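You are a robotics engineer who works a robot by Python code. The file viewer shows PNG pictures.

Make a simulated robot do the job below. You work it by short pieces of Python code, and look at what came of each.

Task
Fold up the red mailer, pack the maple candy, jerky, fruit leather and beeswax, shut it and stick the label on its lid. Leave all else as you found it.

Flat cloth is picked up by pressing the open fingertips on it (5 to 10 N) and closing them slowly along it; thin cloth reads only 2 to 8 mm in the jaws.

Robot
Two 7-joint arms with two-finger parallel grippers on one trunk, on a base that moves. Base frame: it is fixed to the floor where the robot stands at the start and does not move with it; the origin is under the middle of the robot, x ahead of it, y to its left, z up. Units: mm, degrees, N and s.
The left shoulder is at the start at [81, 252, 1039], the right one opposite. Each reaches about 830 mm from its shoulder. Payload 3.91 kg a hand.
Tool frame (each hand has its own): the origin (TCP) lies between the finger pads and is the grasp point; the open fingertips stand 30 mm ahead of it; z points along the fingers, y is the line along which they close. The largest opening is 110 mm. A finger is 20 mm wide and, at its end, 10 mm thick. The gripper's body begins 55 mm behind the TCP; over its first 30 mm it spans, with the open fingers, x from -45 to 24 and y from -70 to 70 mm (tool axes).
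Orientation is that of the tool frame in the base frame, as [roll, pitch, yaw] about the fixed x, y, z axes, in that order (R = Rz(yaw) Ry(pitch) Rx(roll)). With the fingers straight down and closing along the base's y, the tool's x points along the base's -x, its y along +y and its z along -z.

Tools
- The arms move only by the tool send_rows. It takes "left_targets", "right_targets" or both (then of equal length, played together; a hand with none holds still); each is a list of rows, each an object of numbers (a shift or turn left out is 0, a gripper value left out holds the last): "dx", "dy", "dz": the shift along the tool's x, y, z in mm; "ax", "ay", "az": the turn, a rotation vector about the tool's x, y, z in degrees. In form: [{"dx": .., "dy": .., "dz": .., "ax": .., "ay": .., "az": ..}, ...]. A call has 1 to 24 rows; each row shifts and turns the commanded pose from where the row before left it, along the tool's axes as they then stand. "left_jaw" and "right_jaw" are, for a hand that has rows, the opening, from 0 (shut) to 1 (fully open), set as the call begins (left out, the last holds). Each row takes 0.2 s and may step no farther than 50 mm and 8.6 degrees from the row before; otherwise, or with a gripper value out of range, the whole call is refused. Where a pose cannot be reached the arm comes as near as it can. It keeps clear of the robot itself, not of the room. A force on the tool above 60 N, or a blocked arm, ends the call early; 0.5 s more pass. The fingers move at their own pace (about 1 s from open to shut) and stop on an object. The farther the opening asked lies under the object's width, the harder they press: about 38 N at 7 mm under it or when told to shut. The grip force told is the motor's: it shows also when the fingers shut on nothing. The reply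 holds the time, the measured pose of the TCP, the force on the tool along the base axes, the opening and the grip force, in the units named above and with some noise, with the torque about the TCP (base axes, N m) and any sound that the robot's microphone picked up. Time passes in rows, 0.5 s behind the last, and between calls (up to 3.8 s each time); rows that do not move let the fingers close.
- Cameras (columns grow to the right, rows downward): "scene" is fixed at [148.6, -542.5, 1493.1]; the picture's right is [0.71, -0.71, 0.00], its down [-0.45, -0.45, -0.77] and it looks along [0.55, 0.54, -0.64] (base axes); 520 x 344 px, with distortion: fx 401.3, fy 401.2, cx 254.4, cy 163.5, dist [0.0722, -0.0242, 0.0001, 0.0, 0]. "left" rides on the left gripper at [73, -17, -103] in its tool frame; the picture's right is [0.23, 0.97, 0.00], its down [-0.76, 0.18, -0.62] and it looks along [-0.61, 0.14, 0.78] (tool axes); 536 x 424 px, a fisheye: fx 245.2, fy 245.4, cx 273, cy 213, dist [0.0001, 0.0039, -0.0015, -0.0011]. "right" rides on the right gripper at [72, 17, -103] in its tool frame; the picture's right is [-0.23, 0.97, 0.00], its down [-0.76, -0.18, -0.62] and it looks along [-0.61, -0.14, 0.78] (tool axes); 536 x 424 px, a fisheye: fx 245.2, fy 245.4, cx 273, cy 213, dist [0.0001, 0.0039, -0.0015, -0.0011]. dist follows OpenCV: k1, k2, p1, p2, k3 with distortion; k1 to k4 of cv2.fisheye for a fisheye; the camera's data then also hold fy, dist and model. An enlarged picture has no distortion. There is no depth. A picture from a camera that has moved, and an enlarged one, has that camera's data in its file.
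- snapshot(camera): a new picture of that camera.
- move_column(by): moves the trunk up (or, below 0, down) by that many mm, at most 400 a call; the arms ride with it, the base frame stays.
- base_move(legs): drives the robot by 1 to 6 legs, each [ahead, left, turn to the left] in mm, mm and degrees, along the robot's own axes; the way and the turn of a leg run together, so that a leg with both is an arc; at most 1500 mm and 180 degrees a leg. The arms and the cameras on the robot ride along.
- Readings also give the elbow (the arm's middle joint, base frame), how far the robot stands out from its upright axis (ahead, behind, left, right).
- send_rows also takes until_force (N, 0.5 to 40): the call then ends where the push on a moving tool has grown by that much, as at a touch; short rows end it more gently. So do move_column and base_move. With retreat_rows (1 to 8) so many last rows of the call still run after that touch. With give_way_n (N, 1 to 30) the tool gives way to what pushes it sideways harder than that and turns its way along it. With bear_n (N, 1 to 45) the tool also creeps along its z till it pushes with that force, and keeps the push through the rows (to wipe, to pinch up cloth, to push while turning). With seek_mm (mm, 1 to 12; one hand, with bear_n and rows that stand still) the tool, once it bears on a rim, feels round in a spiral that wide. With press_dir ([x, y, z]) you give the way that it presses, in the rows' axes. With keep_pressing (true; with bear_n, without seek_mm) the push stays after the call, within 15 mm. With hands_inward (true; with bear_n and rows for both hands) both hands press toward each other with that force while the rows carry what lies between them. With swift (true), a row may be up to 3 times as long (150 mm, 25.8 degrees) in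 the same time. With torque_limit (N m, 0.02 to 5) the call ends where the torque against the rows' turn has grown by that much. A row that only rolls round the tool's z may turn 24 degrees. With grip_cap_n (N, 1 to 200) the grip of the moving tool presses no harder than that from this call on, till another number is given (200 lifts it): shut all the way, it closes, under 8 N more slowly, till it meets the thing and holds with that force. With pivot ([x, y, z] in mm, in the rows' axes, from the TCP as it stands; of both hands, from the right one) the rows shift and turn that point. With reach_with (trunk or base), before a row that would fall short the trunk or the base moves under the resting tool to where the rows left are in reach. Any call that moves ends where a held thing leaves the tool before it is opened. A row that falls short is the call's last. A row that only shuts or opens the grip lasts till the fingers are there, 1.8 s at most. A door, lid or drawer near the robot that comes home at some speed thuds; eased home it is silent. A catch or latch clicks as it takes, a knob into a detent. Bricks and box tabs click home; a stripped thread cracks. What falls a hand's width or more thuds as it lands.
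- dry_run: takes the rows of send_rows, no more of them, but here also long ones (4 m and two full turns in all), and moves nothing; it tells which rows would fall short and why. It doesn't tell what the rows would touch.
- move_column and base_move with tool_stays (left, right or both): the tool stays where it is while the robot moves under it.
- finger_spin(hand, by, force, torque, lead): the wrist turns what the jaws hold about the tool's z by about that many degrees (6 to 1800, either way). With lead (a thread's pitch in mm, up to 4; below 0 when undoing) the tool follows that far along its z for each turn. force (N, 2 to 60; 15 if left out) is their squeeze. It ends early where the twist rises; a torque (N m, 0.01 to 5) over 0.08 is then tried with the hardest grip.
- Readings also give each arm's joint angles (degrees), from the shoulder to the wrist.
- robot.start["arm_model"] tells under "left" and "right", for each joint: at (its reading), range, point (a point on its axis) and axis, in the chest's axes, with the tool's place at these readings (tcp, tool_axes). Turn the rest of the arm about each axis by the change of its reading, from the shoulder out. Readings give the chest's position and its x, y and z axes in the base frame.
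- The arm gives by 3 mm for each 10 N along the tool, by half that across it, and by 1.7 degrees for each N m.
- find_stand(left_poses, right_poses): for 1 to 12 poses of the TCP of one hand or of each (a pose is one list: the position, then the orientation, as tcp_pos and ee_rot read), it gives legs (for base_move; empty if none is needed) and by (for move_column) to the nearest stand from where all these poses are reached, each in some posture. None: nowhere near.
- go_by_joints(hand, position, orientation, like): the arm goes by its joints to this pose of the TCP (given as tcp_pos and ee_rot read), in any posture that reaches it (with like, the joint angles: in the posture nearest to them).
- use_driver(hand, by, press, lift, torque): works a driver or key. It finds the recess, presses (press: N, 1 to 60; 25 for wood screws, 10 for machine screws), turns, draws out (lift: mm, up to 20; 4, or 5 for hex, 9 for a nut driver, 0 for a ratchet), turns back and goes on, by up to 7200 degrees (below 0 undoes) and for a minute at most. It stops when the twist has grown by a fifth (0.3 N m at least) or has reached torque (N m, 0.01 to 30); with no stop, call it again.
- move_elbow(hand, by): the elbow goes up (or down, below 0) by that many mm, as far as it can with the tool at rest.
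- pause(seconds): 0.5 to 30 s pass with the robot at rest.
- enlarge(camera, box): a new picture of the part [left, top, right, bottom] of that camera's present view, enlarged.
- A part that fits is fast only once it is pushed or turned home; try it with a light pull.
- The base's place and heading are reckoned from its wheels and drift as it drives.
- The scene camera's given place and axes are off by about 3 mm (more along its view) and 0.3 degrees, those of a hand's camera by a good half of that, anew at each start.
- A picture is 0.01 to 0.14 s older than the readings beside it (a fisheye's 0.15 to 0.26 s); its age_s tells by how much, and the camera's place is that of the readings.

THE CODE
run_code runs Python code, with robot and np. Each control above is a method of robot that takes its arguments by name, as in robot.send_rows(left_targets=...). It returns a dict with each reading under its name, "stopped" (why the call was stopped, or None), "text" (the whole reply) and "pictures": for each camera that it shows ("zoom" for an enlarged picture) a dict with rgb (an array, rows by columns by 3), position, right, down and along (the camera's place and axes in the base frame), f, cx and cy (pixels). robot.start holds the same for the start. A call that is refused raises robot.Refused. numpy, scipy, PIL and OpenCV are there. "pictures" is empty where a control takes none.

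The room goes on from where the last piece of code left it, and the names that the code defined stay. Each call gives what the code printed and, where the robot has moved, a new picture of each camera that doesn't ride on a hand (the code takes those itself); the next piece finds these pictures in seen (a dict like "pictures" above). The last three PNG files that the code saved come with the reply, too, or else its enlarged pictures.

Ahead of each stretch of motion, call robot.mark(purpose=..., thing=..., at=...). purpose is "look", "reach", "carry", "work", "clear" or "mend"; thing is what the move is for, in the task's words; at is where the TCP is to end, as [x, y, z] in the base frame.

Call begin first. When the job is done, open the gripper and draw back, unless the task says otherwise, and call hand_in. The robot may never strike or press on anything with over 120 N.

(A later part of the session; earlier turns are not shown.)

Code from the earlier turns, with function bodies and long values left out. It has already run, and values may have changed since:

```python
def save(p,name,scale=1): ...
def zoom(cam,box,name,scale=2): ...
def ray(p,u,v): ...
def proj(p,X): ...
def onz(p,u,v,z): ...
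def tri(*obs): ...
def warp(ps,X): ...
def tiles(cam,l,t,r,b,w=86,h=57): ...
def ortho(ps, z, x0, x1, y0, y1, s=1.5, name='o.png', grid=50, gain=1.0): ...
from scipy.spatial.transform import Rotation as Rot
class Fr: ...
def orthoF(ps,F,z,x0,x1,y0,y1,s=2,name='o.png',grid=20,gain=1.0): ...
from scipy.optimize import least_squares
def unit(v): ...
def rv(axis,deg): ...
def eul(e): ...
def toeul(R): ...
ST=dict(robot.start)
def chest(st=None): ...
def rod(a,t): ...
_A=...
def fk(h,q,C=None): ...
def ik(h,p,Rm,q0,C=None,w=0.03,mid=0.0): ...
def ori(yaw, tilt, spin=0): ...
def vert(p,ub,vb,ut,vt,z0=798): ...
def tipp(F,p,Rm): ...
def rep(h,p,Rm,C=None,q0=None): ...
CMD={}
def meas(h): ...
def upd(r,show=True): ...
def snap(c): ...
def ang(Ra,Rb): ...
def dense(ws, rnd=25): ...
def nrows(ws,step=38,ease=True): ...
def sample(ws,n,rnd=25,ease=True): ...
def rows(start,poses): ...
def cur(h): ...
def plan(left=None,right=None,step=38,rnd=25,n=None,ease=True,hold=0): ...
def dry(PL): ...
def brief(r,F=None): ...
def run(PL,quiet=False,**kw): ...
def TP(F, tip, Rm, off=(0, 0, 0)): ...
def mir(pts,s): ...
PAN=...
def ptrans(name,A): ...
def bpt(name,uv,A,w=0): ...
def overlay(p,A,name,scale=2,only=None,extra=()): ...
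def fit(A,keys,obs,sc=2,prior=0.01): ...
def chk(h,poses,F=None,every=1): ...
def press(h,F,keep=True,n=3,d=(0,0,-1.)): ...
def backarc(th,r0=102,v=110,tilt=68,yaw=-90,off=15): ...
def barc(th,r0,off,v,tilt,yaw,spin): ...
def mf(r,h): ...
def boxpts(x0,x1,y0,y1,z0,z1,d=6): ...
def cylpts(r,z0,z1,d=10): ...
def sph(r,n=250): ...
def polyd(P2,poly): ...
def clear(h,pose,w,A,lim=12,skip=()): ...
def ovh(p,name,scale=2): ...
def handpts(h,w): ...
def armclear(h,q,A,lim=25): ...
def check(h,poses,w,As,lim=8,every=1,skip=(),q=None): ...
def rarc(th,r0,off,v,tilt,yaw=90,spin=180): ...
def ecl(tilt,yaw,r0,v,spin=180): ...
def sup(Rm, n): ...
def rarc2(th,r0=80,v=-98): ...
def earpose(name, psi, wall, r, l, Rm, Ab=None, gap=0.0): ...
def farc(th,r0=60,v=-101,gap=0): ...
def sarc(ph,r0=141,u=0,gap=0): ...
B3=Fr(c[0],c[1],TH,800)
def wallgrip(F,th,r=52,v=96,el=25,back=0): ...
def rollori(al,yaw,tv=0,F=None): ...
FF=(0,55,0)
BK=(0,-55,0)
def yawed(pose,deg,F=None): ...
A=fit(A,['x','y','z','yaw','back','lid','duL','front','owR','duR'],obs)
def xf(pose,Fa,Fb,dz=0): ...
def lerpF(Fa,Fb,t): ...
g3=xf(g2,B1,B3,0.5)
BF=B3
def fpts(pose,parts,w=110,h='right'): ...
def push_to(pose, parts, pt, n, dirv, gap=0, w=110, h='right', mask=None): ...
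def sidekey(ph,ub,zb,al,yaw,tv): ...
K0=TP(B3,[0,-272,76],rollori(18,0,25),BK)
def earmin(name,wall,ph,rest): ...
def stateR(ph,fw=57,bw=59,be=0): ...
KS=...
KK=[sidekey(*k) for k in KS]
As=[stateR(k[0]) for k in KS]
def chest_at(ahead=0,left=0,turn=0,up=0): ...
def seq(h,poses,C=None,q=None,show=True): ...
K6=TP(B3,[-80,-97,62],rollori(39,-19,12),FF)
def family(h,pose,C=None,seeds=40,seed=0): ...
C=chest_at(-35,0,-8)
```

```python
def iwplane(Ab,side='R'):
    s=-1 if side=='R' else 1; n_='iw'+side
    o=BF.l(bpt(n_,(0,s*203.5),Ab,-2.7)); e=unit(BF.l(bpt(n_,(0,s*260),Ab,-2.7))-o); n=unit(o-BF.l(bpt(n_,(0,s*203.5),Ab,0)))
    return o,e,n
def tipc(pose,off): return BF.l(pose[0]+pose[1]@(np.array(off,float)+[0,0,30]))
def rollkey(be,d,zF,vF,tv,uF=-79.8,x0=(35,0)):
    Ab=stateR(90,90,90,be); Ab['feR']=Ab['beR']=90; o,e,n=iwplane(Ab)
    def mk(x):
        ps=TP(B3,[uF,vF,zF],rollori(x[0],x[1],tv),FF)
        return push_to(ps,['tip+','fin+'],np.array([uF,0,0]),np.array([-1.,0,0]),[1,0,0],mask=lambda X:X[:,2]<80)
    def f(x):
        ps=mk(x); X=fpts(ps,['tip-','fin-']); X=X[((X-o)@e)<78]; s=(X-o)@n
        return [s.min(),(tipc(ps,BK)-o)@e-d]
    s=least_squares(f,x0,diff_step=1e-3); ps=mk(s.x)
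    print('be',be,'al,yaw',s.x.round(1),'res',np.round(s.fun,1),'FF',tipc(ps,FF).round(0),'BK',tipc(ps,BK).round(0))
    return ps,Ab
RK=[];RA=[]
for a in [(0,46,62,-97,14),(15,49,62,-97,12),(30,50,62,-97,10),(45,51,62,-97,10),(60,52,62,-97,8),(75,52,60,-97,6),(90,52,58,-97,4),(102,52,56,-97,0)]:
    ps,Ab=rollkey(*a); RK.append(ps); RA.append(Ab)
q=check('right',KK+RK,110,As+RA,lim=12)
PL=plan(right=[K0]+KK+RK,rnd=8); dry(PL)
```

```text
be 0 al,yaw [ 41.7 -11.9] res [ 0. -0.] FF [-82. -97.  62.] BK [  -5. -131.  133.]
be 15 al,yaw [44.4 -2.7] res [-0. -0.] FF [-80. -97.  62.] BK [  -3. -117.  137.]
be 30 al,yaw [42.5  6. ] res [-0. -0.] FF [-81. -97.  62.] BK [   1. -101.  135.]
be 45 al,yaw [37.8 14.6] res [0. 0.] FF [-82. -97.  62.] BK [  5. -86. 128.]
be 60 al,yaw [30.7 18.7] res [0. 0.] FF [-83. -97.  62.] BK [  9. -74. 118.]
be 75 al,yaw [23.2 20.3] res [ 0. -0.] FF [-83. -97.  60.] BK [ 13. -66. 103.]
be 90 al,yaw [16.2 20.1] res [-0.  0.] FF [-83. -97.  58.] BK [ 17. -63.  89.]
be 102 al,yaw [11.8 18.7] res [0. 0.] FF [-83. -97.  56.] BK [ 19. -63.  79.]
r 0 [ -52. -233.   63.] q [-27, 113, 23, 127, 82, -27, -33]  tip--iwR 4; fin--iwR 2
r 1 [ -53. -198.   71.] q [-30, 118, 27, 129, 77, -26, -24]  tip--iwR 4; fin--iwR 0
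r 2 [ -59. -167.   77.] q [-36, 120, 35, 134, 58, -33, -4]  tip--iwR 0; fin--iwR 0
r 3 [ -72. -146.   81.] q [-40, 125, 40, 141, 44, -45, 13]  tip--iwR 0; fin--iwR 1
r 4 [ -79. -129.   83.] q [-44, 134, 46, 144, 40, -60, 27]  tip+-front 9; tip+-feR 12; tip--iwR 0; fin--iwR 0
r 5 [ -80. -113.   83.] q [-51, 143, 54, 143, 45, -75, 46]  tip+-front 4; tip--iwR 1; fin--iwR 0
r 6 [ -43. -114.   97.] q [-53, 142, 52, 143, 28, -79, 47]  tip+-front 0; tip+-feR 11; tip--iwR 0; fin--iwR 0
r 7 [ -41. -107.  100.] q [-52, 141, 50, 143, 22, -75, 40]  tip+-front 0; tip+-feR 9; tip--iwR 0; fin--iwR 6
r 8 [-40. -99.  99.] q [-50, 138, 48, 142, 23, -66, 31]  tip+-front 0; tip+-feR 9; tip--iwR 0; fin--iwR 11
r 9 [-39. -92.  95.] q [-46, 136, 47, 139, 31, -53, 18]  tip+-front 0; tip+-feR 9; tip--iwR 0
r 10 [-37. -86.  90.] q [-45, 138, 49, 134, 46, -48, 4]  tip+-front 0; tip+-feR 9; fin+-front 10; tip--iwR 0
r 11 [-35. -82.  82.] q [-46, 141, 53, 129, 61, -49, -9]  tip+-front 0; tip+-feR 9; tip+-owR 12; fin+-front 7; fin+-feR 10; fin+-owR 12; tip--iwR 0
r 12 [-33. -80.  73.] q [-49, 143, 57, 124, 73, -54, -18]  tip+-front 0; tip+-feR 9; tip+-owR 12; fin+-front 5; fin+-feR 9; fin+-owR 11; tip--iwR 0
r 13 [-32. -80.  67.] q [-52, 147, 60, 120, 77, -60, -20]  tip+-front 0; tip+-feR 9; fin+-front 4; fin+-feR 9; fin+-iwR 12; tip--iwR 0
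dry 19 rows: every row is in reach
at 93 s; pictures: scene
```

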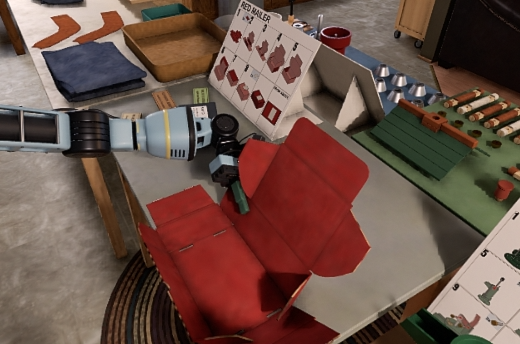

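```python
SW=[TP(B3,[17,-63,78],rollori(-9,21,-3),BK),TP(B3,[10,-63,78],rollori(-9,55,-14),BK),TP(B3,[4,-63,77],rollori(-3,90,-20),BK)]
Rq=rollori(0,90,-20)
DS=[TP(B3,[4,-100,58],Rq),TP(B3,[6,-103,30],Rq),TP(B3,[6,-116,30],Rq)]
def stR(be):
    Ab=stateR(90,90,90,be); Ab['feR']=Ab['beR']=90; return Ab
mid=[x for x in sample([RK[-1]]+SW,10,0,False)]
q=check('right',mid,110,stR(102),lim=12,q=q)
q=check('right',DS,[60,44,12],[stR(120),stR(147),stR(178)],lim=12,q=q)
r=robot.dry_run(right_targets=rows(cur('right'),[K0]+KK+RK+SW+DS)); print(r['text'])
r=robot.dry_run(left_targets=rows(cur('left'),[wallgrip(B3,t) for t in (67,75,83,90)])); print(r['text'])
print(BF.l(g3[0]),BF.l(wallgrip(B3,59)[0]),BF.l(cur('left')[0]),BF.l(meas('left')[0]),ang(g3[1],wallgrip(B3,59)[1]))
```

```text
r 0 [-33. -81.  75.] q [-60, 147, 72, 113, 86, -74, -30]  tip+-front 2; tip+-feR 8; tip+-owR 11; tip+-spR 11; tip+-iwR 9; tip--iwR 0
r 1 [-34. -82.  84.] q [-66, 147, 81, 108, 90, -86, -36] ERR 9 tip+-front 11; tip+-spR 11; tip+-iwR 10; tip--iwR 0
r 2 [-32. -87.  86.] q [-66, 147, 82, 108, 89, -88, -43] ERR 13 tip+-spR 10; tip+-iwR 10; tip--iwR 1
r 3 [-29. -94.  86.] q [-66, 147, 82, 110, 85, -90, -49] ERR 13 tip+-owR 12; tip+-spR 9; tip+-iwR 9; tip--iwR 2
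r 4 [ -26. -100.   86.] q [-66, 147, 81, 112, 81, -91, -56] ERR 12 tip--iwR 2
r 5 [ -23. -106.   86.] q [-66, 147, 81, 114, 77, -93, -63] ERR 11 tip--iwR 0
r 6 [ -16. -110.   85.] q [-66, 147, 80, 115, 73, -91, -70] ERR 4 tip--iwR 0
r 7 [  -9. -113.   83.] q [-60, 147, 72, 116, 72, -84, -76]  tip--iwR 0
r 8 [  -3. -115.   81.] q [-54, 146, 64, 119, 70, -74, -82]  tip--iwR 0
r 9 [   3. -118.   80.] q [-52, 144, 61, 120, 67, -68, -89]  tip--iwR 0
r 0 [   4. -100.   58.] q [-54, 146, 60, 119, 64, -64, -87]  tip+-feR 12; tip+-beR 12; tip+-owR 8; tip+-spR 10; fin+-owR 8; fin+-spR 10; tip--iwR 0; fin--iwR 12
r 1 [   6. -103.   30.] q [-57, 147, 58, 117, 61, -62, -86]  tip+-feR 7; tip+-beR 7; tip+-owR 3; fin+-feR 7; fin+-beR 7; fin+-owR 3; fin+-spR 5; fin+-iwR 12; tip--iwR 0; fin--iwR 5
r 2 [   6. -116.   30.] q [-56, 145, 56, 118, 60, -60, -87]  tip+-feR 4; tip+-beR 4; tip+-owR 0; tip+-iwR 10; fin+-feR 4; fin+-beR 4; fin+-owR 0; fin+-spR 3; fin+-iwR 9; tip--feR 5; tip--beR 5; tip--owR 9; tip--iwR 0; fin--feR 5; fin--beR 5; fin--owR 9; fin--spR 3; fin--iwR 0
right hand would fall short: row 16, 17, 18 (row 16: joint 1, 2 at its end (1 is at the shoulder); short by 10.0 mm and 9.0 degrees; another posture of the arm reaches the last pose; with reach_with the robot looks for a place from which the rows are in reach)
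every row is in reach
[111.16908207 123.18923361  57.4252982 ] [111.16908207 123.18923361  56.9252982 ] [111.16908207 123.18923361  57.4252982 ] [111.02005647 121.47774373  57.5       ] 2.866913247108436e-15
at 93 s; pictures: scene
```

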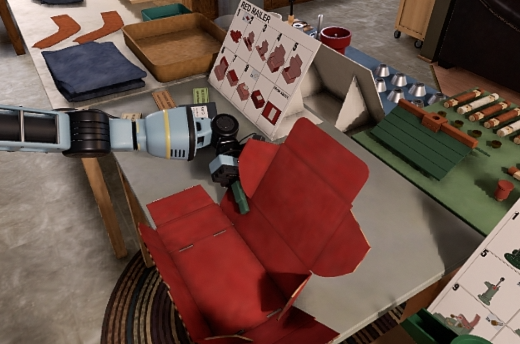

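```python
allp=[cur('right'),K0]+KK+RK[::2]+[RK[-1]]+SW+DS
for x in family('right',cur('right'),None,30): print(x)
for st in [(0,0,0,0),(-25,0,-6,0),(0,0,0,40)]:
    print(st); C=chest_at(*st)
    seq('left',[g3],C); seq('right',allp,C,q=[75,52,-55,126,75,-70,-45])
```

```text
([-340.0, -353.0, 70.0], [35, 25, 17, 126, 54, -115, -62], 0)
([-340.0, -353.0, 70.0], [35, 25, 17, 126, 54, -115, -62], 0)
([-351.0, -378.0, 82.0], [34, 30, 15, 126, 58, -110, -58], 5)
([-368.0, -423.0, 111.0], [31, 40, 10, 126, 64, -101, -53], 14)
([-375.0, -444.0, 131.0], [30, 45, 8, 126, 67, -95, -50], 18)
([-381.0, -468.0, 158.0], [29, 52, 5, 126, 70, -89, -48], 18)
([-385.0, -523.0, 267.0], [31, 74, -11, 126, 79, -66, -41], 18)
([-385.0, -525.0, 274.0], [32, 76, -13, 126, -100, 64, 139], 18)
([-384.0, -527.0, 280.0], [33, 77, -15, 126, 80, -63, -41], 18)
([-381.0, -531.0, 302.0], [41, 81, -24, 126, 81, -59, -40], 18)
([-379.0, -532.0, 315.0], [49, 83, -33, 126, -98, 56, 140], 18)
([-375.0, -534.0, 337.0], [81, 86, -68, 126, -96, 52, 141], 18)
([-370.0, -534.0, 358.0], [-49, 95, 59, 126, 85, -47, -38], 17)
([-365.0, -532.0, 378.0], [-24, 97, 32, 126, -93, 44, 142], 18)
([-361.0, -530.0, 392.0], [-15, 100, 22, 126, 88, -41, -38], 18)
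([-349.0, -523.0, 426.0], [-7, 106, 10, 126, 91, -34, -38], 18)
([-120.0, -99.0, 454.0], [135, -23, 125, 126, 107, 83, -2], 0)
([-314.0, -487.0, 497.0], [-4, 122, -2, 126, 102, -17, -42], 18)
([-130.0, -139.0, 505.0], [145, -15, 135, 126, 103, 70, -5], 8)
([-304.0, -475.0, 513.0], [-5, 126, -4, 126, -72, 12, 134], 18)
([-295.0, -463.0, 525.0], [-5, 130, -6, 126, -63, 9, 126], 17)
([-276.0, -437.0, 547.0], [-6, 137, -9, 126, -1, 4, 67], 10)
([-148.0, -193.0, 548.0], [154, -5, 145, 126, -82, -57, 172], 0)
([-148.0, -193.0, 548.0], [154, -5, 145, 126, -82, -57, 172], 0)
([-271.0, -429.0, 553.0], [-7, 139, -10, 126, -154, -5, -139], 8)
([-155.0, -210.0, 558.0], [156, -2, 147, 126, 97, 53, -9], 0)
(0, 0, 0, 0)
   l [78, 16, -47, 44, 114, -84, 119] e0 d616 elb [-143.  367.  181.]
   r [69, 85, -56, 126, 83, -53, -39] e0 d344 elb [-376. -534.  332.]
   r [66, 82, -58, 124, 83, -50, -48] e0 d354 elb [-366. -530.  313.]
   r [67, 78, -58, 127, 77, -53, -40] e0 d341 elb [-349. -524.  297.]
   r [69, 72, -58, 129, 74, -58, -36] e0 d331 elb [-327. -514.  279.]
   r [70, 68, -60, 134, 63, -62, -27] e0 d304 elb [-310. -504.  264.]
   r [72, 63, -63, 141, 50, -73, -17] e0 d273 elb [-287. -489.  248.]
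   r [76, 55, -70, 144, 41, -86, -4] e0 d256 elb [-251. -462.  233.]
   r [84, 45, -79, 143, 37, -100, 17] e0 d262 elb [-201. -420.  231.]
   r [85, 47, -84, 143, 21, -94, 16] e0 d262 elb [-208. -431.  239.]
   r [88, 52, -86, 142, 25, -80, 0] e0 d265 elb [-220. -449.  257.]
   r [93, 51, -84, 134, 48, -72, -21] e0 d304 elb [-208. -446.  276.]
   r [99, 43, -86, 124, 64, -79, -29] e0 d356 elb [-171. -412.  287.]
   r [102, 39, -90, 120, 67, -83, -27] e0 d372 elb [-153. -392.  298.]
   r [110, 30, -94, 103, 90, -93, -37] e0 d444 elb [-120. -344.  332.]
   r [117, 29, -104, 111, 80, -92, -61] e0 d412 elb [-118. -340.  365.]
   r [116, 40, -105, 120, 63, -78, -94] e0 d371 elb [-150. -397.  356.]
   r [110, 39, -102, 119, 59, -76, -95] e0 d378 elb [-148. -392.  331.]
   r [105, 39, -101, 117, 55, -75, -96] e0 d387 elb [-151. -392.  308.]
   r [104, 41, -100, 118, 55, -76, -98] e0 d384 elb [-160. -404.  302.]
(-25, 0, -6, 0)
   l [77, 22, -44, 45, 115, -84, 119] e0 d615 elb [-143.  366.  181.]
   r [72, 68, -52, 117, 80, -65, -42] e0 d388 elb [-388. -519.  272.]
   r [69, 66, -55, 114, 81, -61, -52] e0 d397 elb [-384. -514.  257.]
   r [71, 62, -56, 117, 76, -63, -46] e0 d386 elb [-368. -505.  248.]
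   r [74, 58, -59, 119, 74, -65, -42] e0 d378 elb [-347. -494.  241.]
   r [75, 55, -61, 124, 65, -67, -34] e0 d352 elb [-333. -485.  236.]
   r [77, 52, -66, 131, 53, -74, -24] e0 d322 elb [-315. -473.  231.]
   r [82, 46, -72, 134, 44, -84, -10] e0 d306 elb [-285. -451.  229.]
   r [88, 38, -80, 133, 39, -95, 11] e0 d310 elb [-243. -416.  234.]
   r [89, 40, -84, 133, 25, -88, 11] e0 d309 elb [-250. -426.  240.]
   r [91, 44, -86, 133, 29, -75, -6] e0 d313 elb [-259. -442.  256.]
   r [96, 42, -84, 124, 52, -69, -28] e0 d354 elb [-244. -435.  274.]
   r [101, 34, -87, 113, 67, -77, -36] e0 d406 elb [-208. -398.  288.]
   r [104, 30, -90, 109, 69, -81, -35] e0 d422 elb [-193. -379.  299.]
   r [111, 19, -94, 90, 90, -93, -46] e0 d494 elb [-162. -324.  334.]
   r [117, 19, -103, 99, 80, -90, -70] e0 d461 elb [-162. -326.  365.]
   r [116, 30, -104, 109, 66, -75, -102] e0 d421 elb [-190. -383.  356.]
   r [111, 29, -101, 108, 63, -73, -102] e0 d427 elb [-188. -378.  330.]
   r [106, 29, -101, 106, 59, -72, -103] e0 d435 elb [-191. -378.  307.]
   r [105, 31, -99, 106, 58, -73, -105] e0 d432 elb [-199. -389.  302.]
(0, 0, 0, 40)
   l [79, 11, -47, 32, 113, -85, 110] e0 d632 elb [-138.  341.  221.]
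   r [65, 83, -58, 124, 78, -48, -39] e0 d354 elb [-371. -532.  358.]
   r [62, 79, -60, 121, 78, -46, -49] e0 d368 elb [-361. -526.  337.]
   r [62, 75, -60, 124, 72, -49, -41] e0 d356 elb [-347. -520.  321.]
   r [64, 71, -60, 126, 69, -54, -37] e0 d345 elb [-328. -510.  304.]
   r [64, 67, -61, 132, 57, -59, -28] e0 d318 elb [-315. -500.  287.]
   r [64, 62, -63, 138, 43, -69, -18] e0 d288 elb [-298. -485.  267.]
   r [67, 54, -68, 141, 33, -83, -7] e0 d272 elb [-269. -458.  244.]
   r [72, 44, -75, 140, 27, -98, 12] e0 d278 elb [-230. -417.  227.]
   r [72, 47, -78, 139, 12, -91, 11] e0 d280 elb [-237. -428.  233.]
   r [75, 51, -80, 139, 17, -77, -5] e0 d282 elb [-243. -446.  254.]
   r [82, 50, -79, 132, 41, -71, -24] e0 d317 elb [-222. -442.  277.]
   r [89, 42, -82, 121, 58, -79, -32] e0 d366 elb [-182. -408.  288.]
   r [93, 38, -87, 118, 60, -83, -29] e0 d382 elb [-163. -390.  298.]
   r [103, 29, -92, 102, 84, -93, -38] e0 d451 elb [-125. -342.  336.]
   r [111, 28, -103, 109, 74, -91, -61] e0 d420 elb [-118. -339.  371.]
   r [110, 39, -105, 118, 57, -76, -94] e0 d380 elb [-149. -394.  368.]
   r [105, 38, -103, 116, 54, -74, -95] e0 d390 elb [-149. -388.  343.]
   r [100, 38, -101, 114, 50, -73, -96] e0 d401 elb [-155. -388.  319.]
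   r [98, 40, -99, 114, 49, -74, -98] e0 d398 elb [-165. -399.  314.]
at 93 s; pictures: none, as the robot has not moved
```

```python
K0b=(K0[0]+B3.R@np.array([0,-6,10.]),K0[1])
fam=family('right',K0b,None,40)
for x in fam:
    if 180<x[0][2]<330 and x[1][4]>0: print(x)
qa=np.array(ST['right_joint angles']); 
qb=ik('right',K0b[0],K0b[1],np.array([45,68,-32,124,76,-66,-50.]),w=0.01)[0]; print(qb.round(0),BF.l(fk('right',qb)[2][3]).round(0))
for t in np.linspace(0,1,9):
    q=qa+(qb-qa)*t; p,Rm,pts,_=fk('right',q); print(round(t,2),tipc((p,Rm),FF).round(0),tipc((p,Rm),BK).round(0),clear('right',(p,Rm),110,stateR(40),25),armclear('right',q,stateR(40)))
```

```text
([-389.0, -505.0, 218.0], [27, 65, -7, 124, 77, -71, -53], 20)
([-385.0, -517.0, 248.0], [30, 71, -14, 124, 79, -65, -52], 20)
([-382.0, -523.0, 269.0], [34, 75, -20, 124, 81, -61, -51], 20)
([-376.0, -529.0, 295.0], [45, 80, -33, 124, 83, -55, -50], 20)
([-376.0, -529.0, 295.0], [45, 80, -33, 124, 83, -55, -50], 20)
([-373.0, -530.0, 305.0], [52, 81, -41, 124, 84, -53, -50], 20)
[ 41.  78. -28. 124.  82. -57. -50.] [-378. -527.  287.]
0.0 [ -96. -266.   85.] [   6. -294.  114.] [] []
0.12 [ -99. -282.   83.] [   3. -312.  114.] [] []
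0.25 [-102. -293.   80.] [  -1. -323.  111.] [] []
0.38 [-105. -298.   76.] [  -4. -329.  107.] [] []
0.5 [-107. -299.   72.] [  -6. -329.  102.] [] []
0.62 [-108. -295.   67.] [  -6. -323.   97.] [] []
0.75 [-108. -288.   62.] [  -5. -312.   92.] [] []
0.88 [-107. -277.   58.] [  -3. -297.   88.] [] []
1.0 [-105. -264.   55.] [   0. -278.   86.] [] []
at 93 s; pictures: none, as the robot has not moved
```

```python
def toeul(Rm): return Rot.from_matrix(Rm).as_euler('xyz',degrees=True).tolist()
robot.mark(purpose='reach',thing='right side wall of the red mailer',at=K0b[0].round(0).tolist())
r=robot.go_by_joints(hand='right',position=K0b[0].tolist(),orientation=toeul(K0b[1]),like=[41,78,-28,124,82,-57,-50])
upd(r,False); CMD['right']=K0b; brief(r,BF)
r=robot.dry_run(right_targets=rows(cur('right'),KK+RK+SW+DS)); print(r['text'])
pz=zoom('scene',[80,90,460,344],'s0.png'); overlay(pz,stateR(40),'s.png')
pr=snap('right'); overlay(pr,stateR(40),'r.png',only=['owR','spR','iwR','feR','beR','front'])
```

```text
t=95.8 stop=None
 l tcp [591.  -75.1 857.3] tip(box) [105.6  95.7  46.5] F [1.7 0.5 4.5] w 2.2 g 38 err [ 0.9 -0.5 -0.1] 0.3 q [79, 16, -49, 43, 116, -84, 119]
 r tcp [ 321.  -424.7  896.6] tip(box) [ -52.4 -271.1   70.7] F [ 0.  -0.4 -0.1] w 110.1 g 0 err [-0.2 -0.2  0.1] 0.3 q [39, 78, -26, 124, 82, -58, -50]
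every row is in reach
at 96 s; pictures: scene, s0.png, s.png, r.png
```

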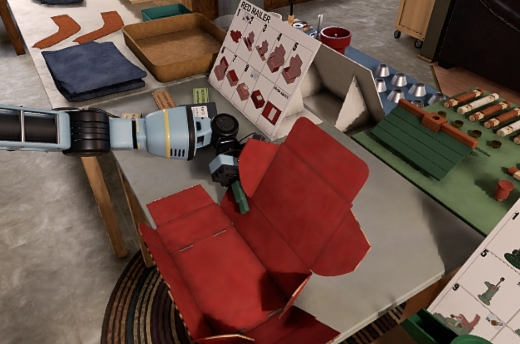

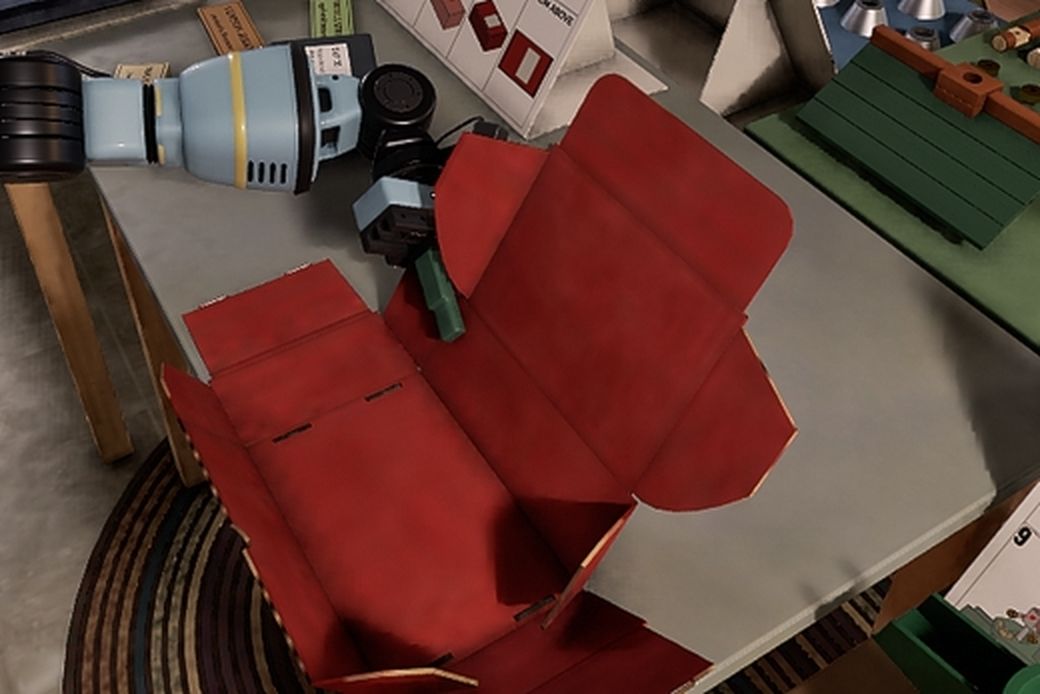

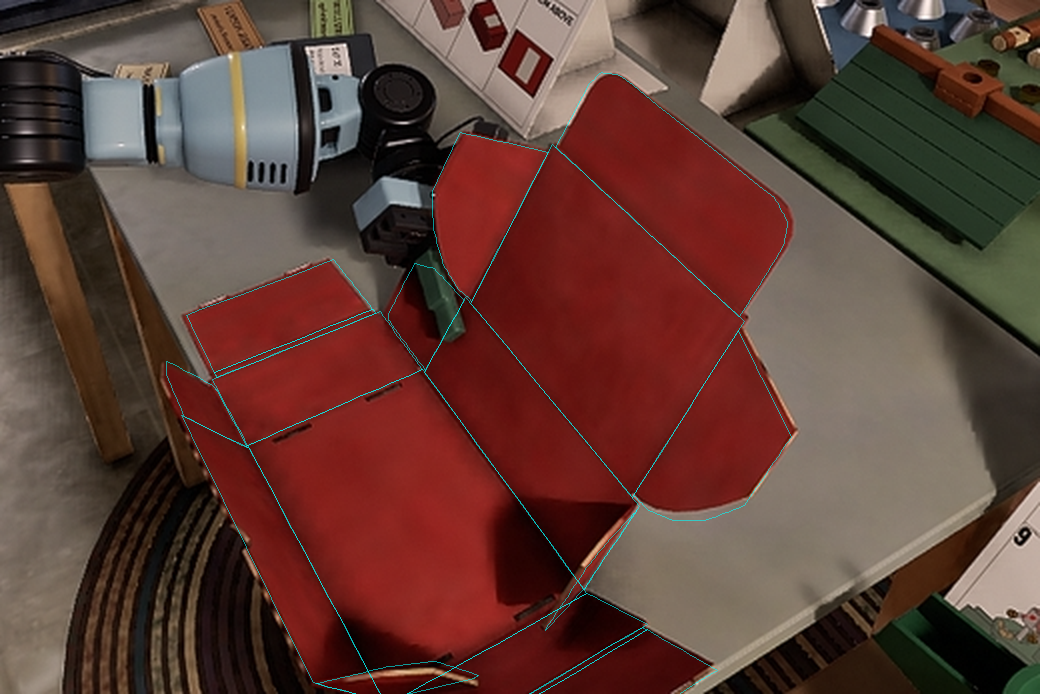

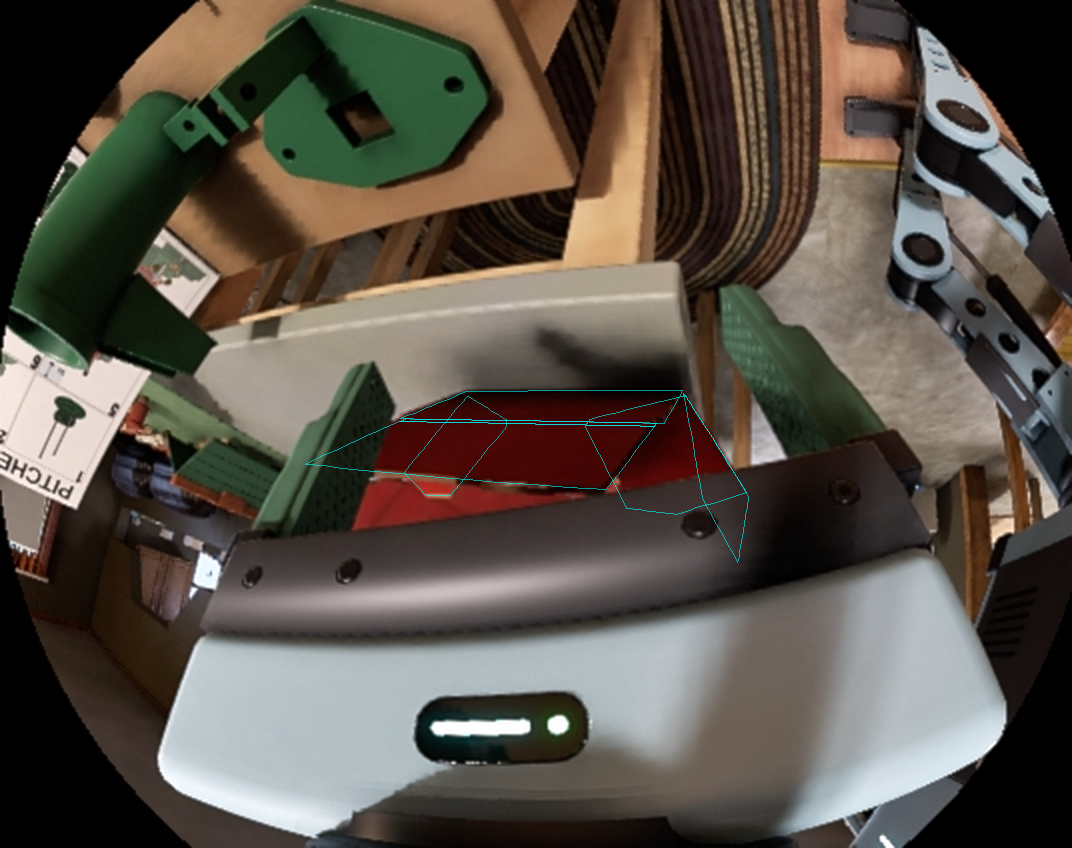

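```python
KS=[(42,0,82,18,0,25),(55,-2,101,20,2,25),(66,-8,112,23,4,26),(80,-22,111,27,4,17),(87,-31,109,28,-2,12),(90,-35,109,29,-17,10)]
KK=[sidekey(*k) for k in KS]; As=[stateR(k[0]) for k in KS]
q=check('right',KK,110,As,lim=12)
PL=plan(right=KK,step=22,rnd=8); 
if 'short' not in dry(PL)['text']:
    robot.mark(purpose='work',thing='right side wall of the red mailer',at=KK[-1][0].round(0).tolist())
    r=run(PL)
    pz=zoom('scene',[80,90,460,344],'s0.png'); overlay(pz,stateR(90),'s.png')
    pr=snap('right'); overlay(pr,stateR(90),'r.png',only=['owR','spR','iwR','feR','beR','front'])
```

```text
r 0 [ -52. -235.   67.] q [44, 71, -30, 127, 75, -63, -43]  tip--iwR 3; fin--iwR 2
r 1 [ -54. -204.   84.] q [49, 68, -33, 131, 71, -66, -38]  tip--iwR 2; fin--iwR 0
r 2 [ -59. -175.   93.] q [50, 66, -35, 135, 67, -66, -34]  tip--iwR 0; fin--iwR 0
r 3 [ -71. -146.   87.] q [57, 58, -45, 141, 49, -79, -23]  tip--iwR 0; fin--iwR 1
r 4 [ -79. -129.   84.] q [64, 52, -56, 144, 39, -91, -10]  tip+-front 8; tip+-feR 11; tip--iwR 0; fin--iwR 1
r 5 [ -80. -113.   83.] q [75, 43, -70, 143, 34, -104, 12]  tip+-front 4; tip--iwR 1; fin--iwR 0
dry 14 rows: every row is in reach
t=99.0 stop=None
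 l tcp [589.9 -73.2 857.4] tip(box) [103.8  97.4  46.4] F [-0.4  2.6  4.3] w 2.2 g 38 err [-0.2  1.4 -0. ] 0.7 q [80, 16, -49, 42, 116, -84, 118]
 r tcp [ 330.4 -251.4  909.1] tip(box) [ -80.8 -113.    83.2] F [ 0.2 -0.8  0.4] w 110.1 g 0 err [-1.   0.5  0.5] 0.3 q [58, 36, -53, 143, 25, -112, -3]
  | right joints allow a turn about the tool's z of: [180.0, -240.0]
at 99 s; pictures: scene, s0.png, s.png, r.png
```

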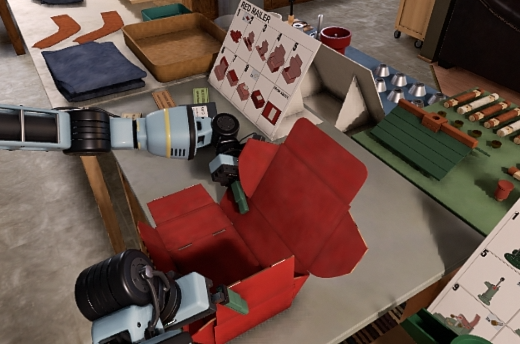

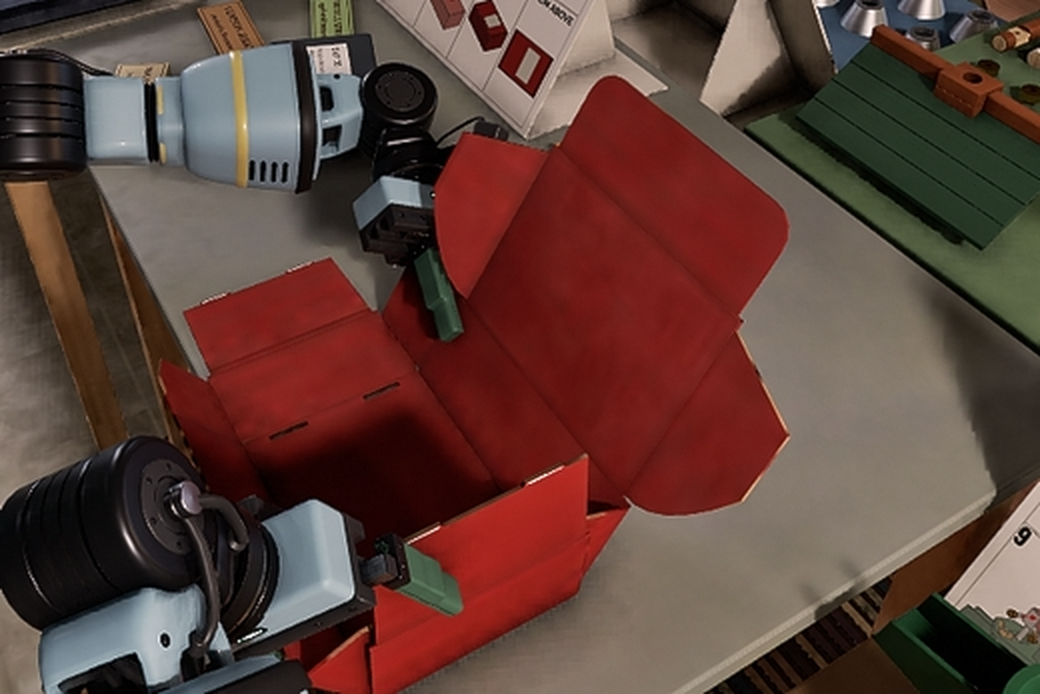

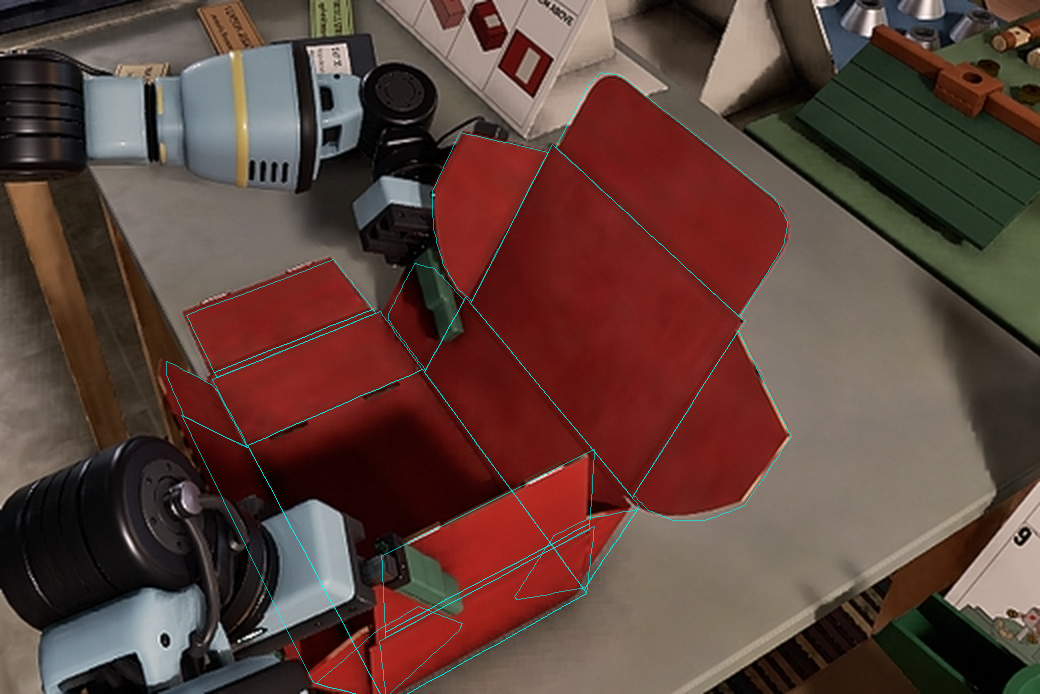

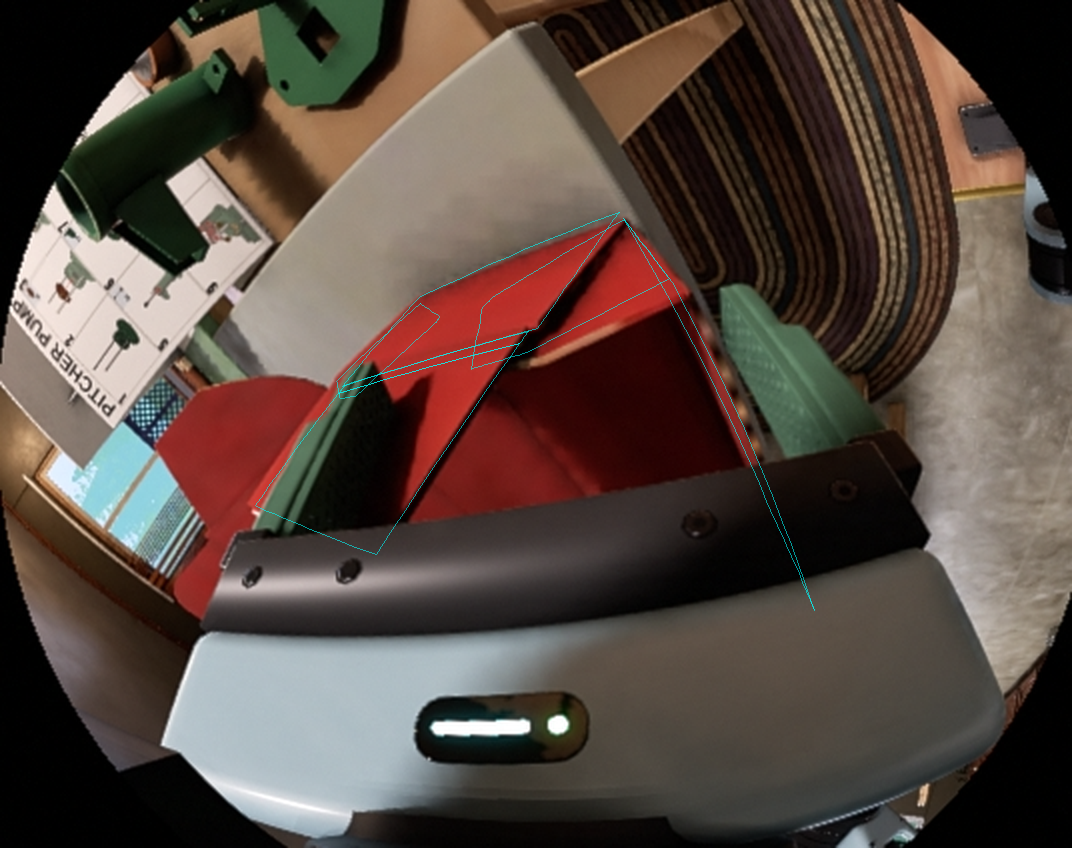

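```python
p1=zoom('right',[290,90,450,260],'r1.png'); print(p1['rgb'].shape)
p2=zoom('scene',[120,200,330,344],'s1.png'); print(p2['rgb'].shape)
Ab=stateR(90,52); overlay(p1,Ab,'r2.png',only=['owR','spR','iwR','feR','front'],extra=[meas('right')[0]+meas('right')[1]@np.array([x,55,30]) for x in(-10,10)])
```

```text
(536, 536, 3)
(347, 520, 3)
at 99 s; pictures: r1.png, s1.png, r2.png
```

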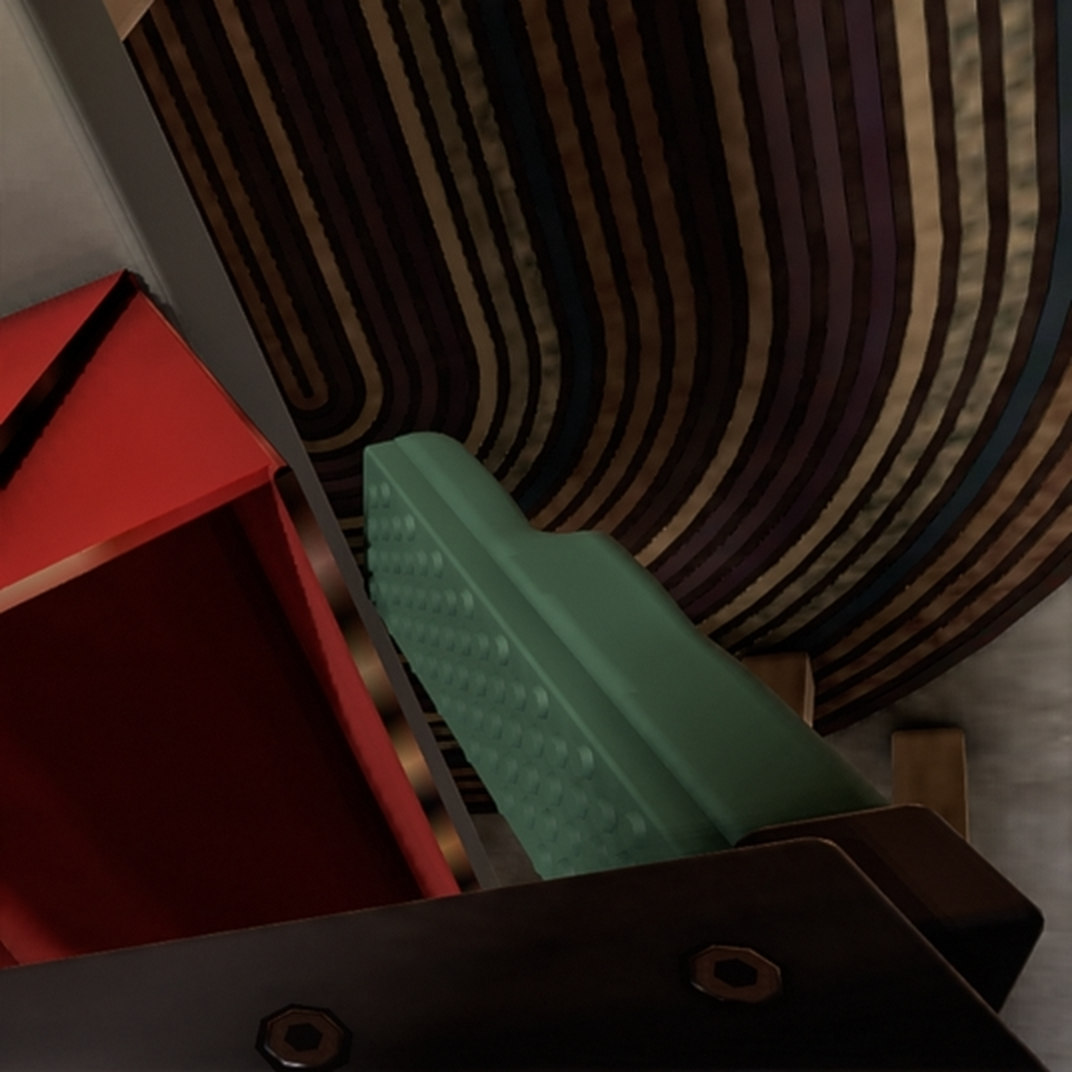

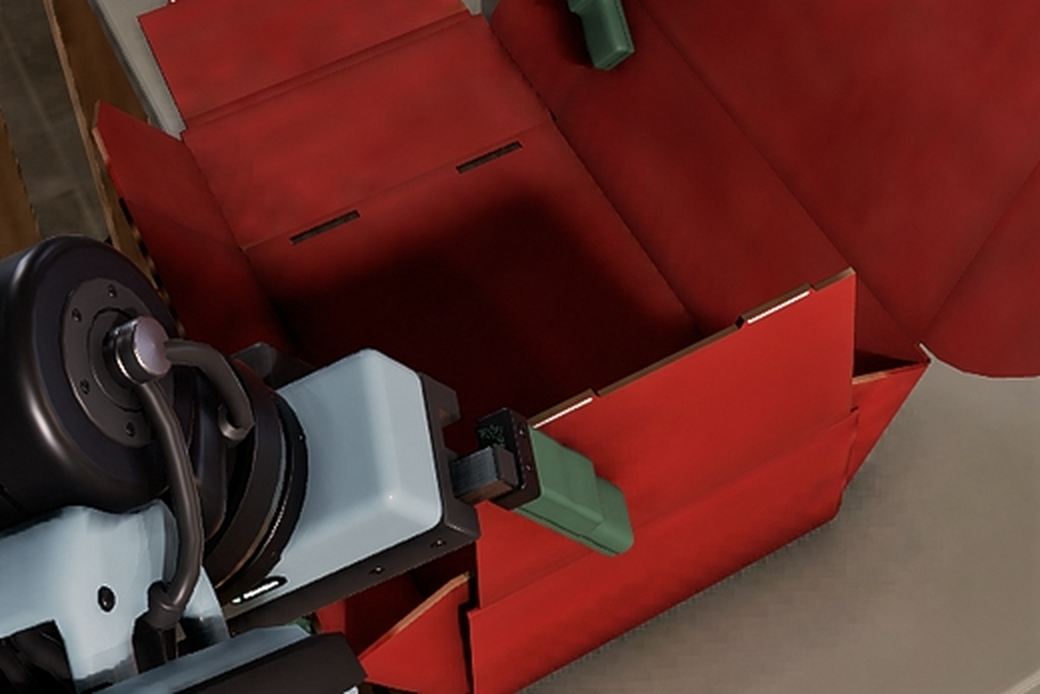

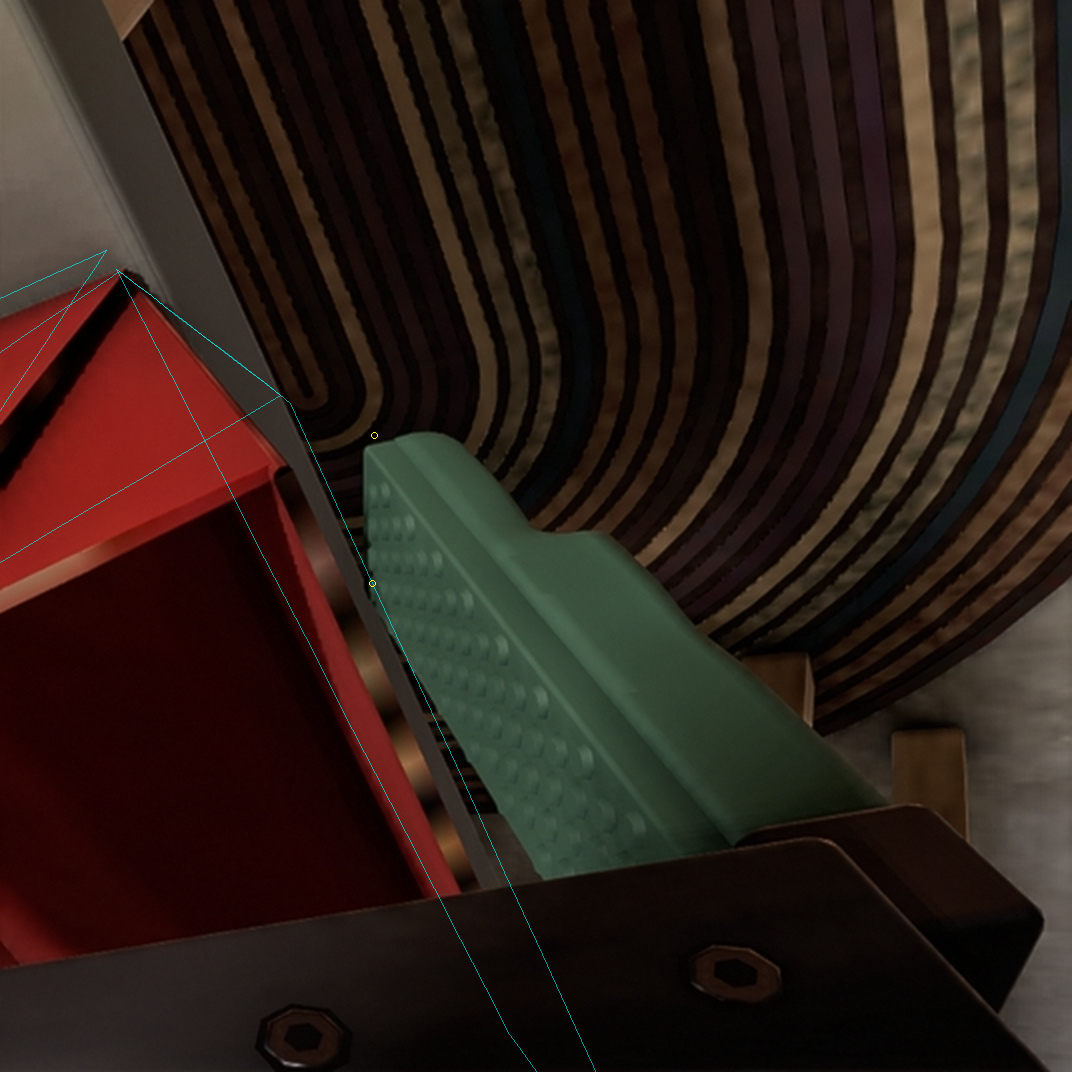

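```python
Ab=stateR(90,57)
obs=[(p2,'base',(24,111.5),(458,170)),(p2,'base',(56,111.5),(521,146)),(p2,'base',(-56,111.5),(292,240)),(p2,'base',(-24,111.5),(358,214)),
 (p2,'owR',(77,-119),(836,514)),(p2,'owR',(77,-197.5),(857,406)),(p2,'iwR',(70.5,-280),(852,269)),(p2,'owR',(-77,-197.5),(468,607)),
 (p1,'owR',(-77,-119),(125,275)),(p1,'front',(-155,-115.5),(275,474)),(p2,'back',(155,-115.5),(926,360))]
Af=fit(Ab,['x','y','yaw','owR','front','back'],obs); print(B3.l(np.array([Af['x'],Af['y'],800])))
Af2=fit(Ab,['x','y','yaw','owR','back'],[o for o in obs if o[0] is p2]); print(B3.l(np.array([Af2['x'],Af2['y'],800])))
Af3=fit(dict(Ab,yaw=Af2['yaw']),['x','y','front'],[o for o in obs if o[0] is p1]); print(B3.l(np.array([Af3['x'],Af3['y'],800])))
```

```text
{'x': 448.9, 'y': -161.3, 'yaw': -14.9, 'owR': 88.2, 'front': 58.5, 'back': 61.1} res [0.7 0.9 0.9 0.9 0.7 2.1 1.9 1.5 3.3 0.3 0.5]
[-3.80791436  3.89460394  0.        ]
{'x': 448.5, 'y': -161.2, 'yaw': -15.1, 'owR': 88.2, 'back': 60.7} res [0.8 0.9 0.8 0.8 0.6 2.  1.6 1.2 0.9]
[-4.17187886  3.89808435  0.        ]
{'x': 452.9, 'y': -161.6, 'front': 56.1} res [0.4 0.4]
[0.18990667 4.6010427  0.        ]
at 99 s; pictures: none, as the robot has not moved
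```

```python
SH=B3.R@np.array([-2,3.5,0]); sh=lambda ps:(ps[0]+SH,ps[1])
mids=sample([KK[-1],RK[0]],3,0,False)[:2]
o,e,n=iwplane(stateR(90)); mids=[push_to(m,['tip-','fin-'],o,n,[0,1,0],mask=lambda X:X[:,2]<162) for m in mids]
for m,fw in zip(mids+[RK[0]],(66,78,90)): print(tipc(m,FF).round(0),tipc(m,BK).round(0),clear('right',m,110,stateR(90,fw,fw),14))
lw=[(wallgrip(B3,t)[0]+[0,0,.6],wallgrip(B3,t)[1]) for t in (65,71,77,83,89)]
check('left',lw,2,[stateR(90,t,t) for t in (65,71,77,83,89)],lim=10,skip=('back','beL'))
PL=plan(left=lw,right=[sh(m) for m in mids+[RK[0]]],n=10,rnd=6,hold=2)
if 'short' not in dry(PL)['text']:
    robot.mark(purpose='work',thing='front and back walls of the red mailer',at=PL['right'][-1][0].round(0).tolist())
    r=run(PL,until_force=14)
    pz=zoom('scene',[80,90,460,344],'s0.png'); overlay(pz,stR(0),'s.png')
    pr=snap('right'); save(pr,'r.png',2)
```

```text
[-110.  -96.   58.] [ -25. -132.  117.] ['tip+-front 2', 'fin+-front 11', 'tip--iwR 1', 'fin--iwR 0']
[-96. -96.  60.] [ -15. -132.  125.] ['tip+-front 2', 'tip+-feR 13', 'fin+-front 12', 'tip--iwR 1', 'fin--iwR 0']
[-82. -97.  62.] [  -5. -131.  133.] ['tip+-front 0', 'tip+-feR 11', 'tip--iwR 0', 'fin--iwR 0']
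l 0 [100.  96.  49.] q [76, 19, -48, 52, 114, -79, 118]  tip+-lid 9; tip+-duL 10; fin+-lid 8; fin+-duL 5; tip--lid 9; tip--duL 10; fin--lid 8; fin--duL 8; body-duL 7
l 1 [95. 96. 51.] q [74, 22, -47, 59, 112, -76, 116]  tip+-lid 9; tip+-duL 10; fin+-lid 8; fin+-duL 5; tip--lid 9; tip--duL 10; fin--lid 8; fin--duL 8; body-duL 7
l 2 [90. 96. 53.] q [71, 24, -46, 65, 109, -72, 114]  tip+-lid 9; tip+-duL 10; fin+-lid 8; fin+-duL 5; tip--lid 9; tip--duL 10; fin--lid 8; fin--duL 8; body-duL 7
l 3 [84. 96. 54.] q [69, 25, -45, 71, 107, -69, 112]  tip+-lid 9; tip+-duL 10; fin+-lid 8; fin+-duL 5; tip--lid 9; tip--duL 10; fin--lid 8; fin--duL 8; body-duL 7
l 4 [79. 96. 55.] q [67, 27, -44, 76, 105, -66, 109]  tip+-lid 9; tip+-duL 10; fin+-lid 8; fin+-duL 5; tip--lid 9; tip--duL 10; fin--lid 8; fin--duL 8; body-duL 7
dry 12 rows: every row is in reach
t=101.5 stop=None
 l tcp [560.1 -66.7 866.1] tip(box) [80.  96.1 53.5] F [2.3 0.5 0.4] w 2.2 g 38 err [ 1.  -0.1 -1.2] 0.3 q [68, 28, -47, 76, 108, -64, 108]
 r tcp [ 358.5 -256.2  920.5] tip(box) [ -46.9 -109.4   98.8] F [-1.3 -1.6  0.2] w 110.1 g 0 err [-1.1  1.5  1.3] 0.1 q [58, 39, -56, 143, 13, -102, -5]
  | left_mean force: [1.23, 0.05, 0.51]
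  | right_mean force: [-1.47, -0.2, -0.08]
  | left joints allow a turn about the tool's z of: [280.0, -90.0]
  | right joints allow a turn about the tool's z of: [160.0, -240.0]
at 102 s; pictures: scene, s0.png, s.png, r.png
```

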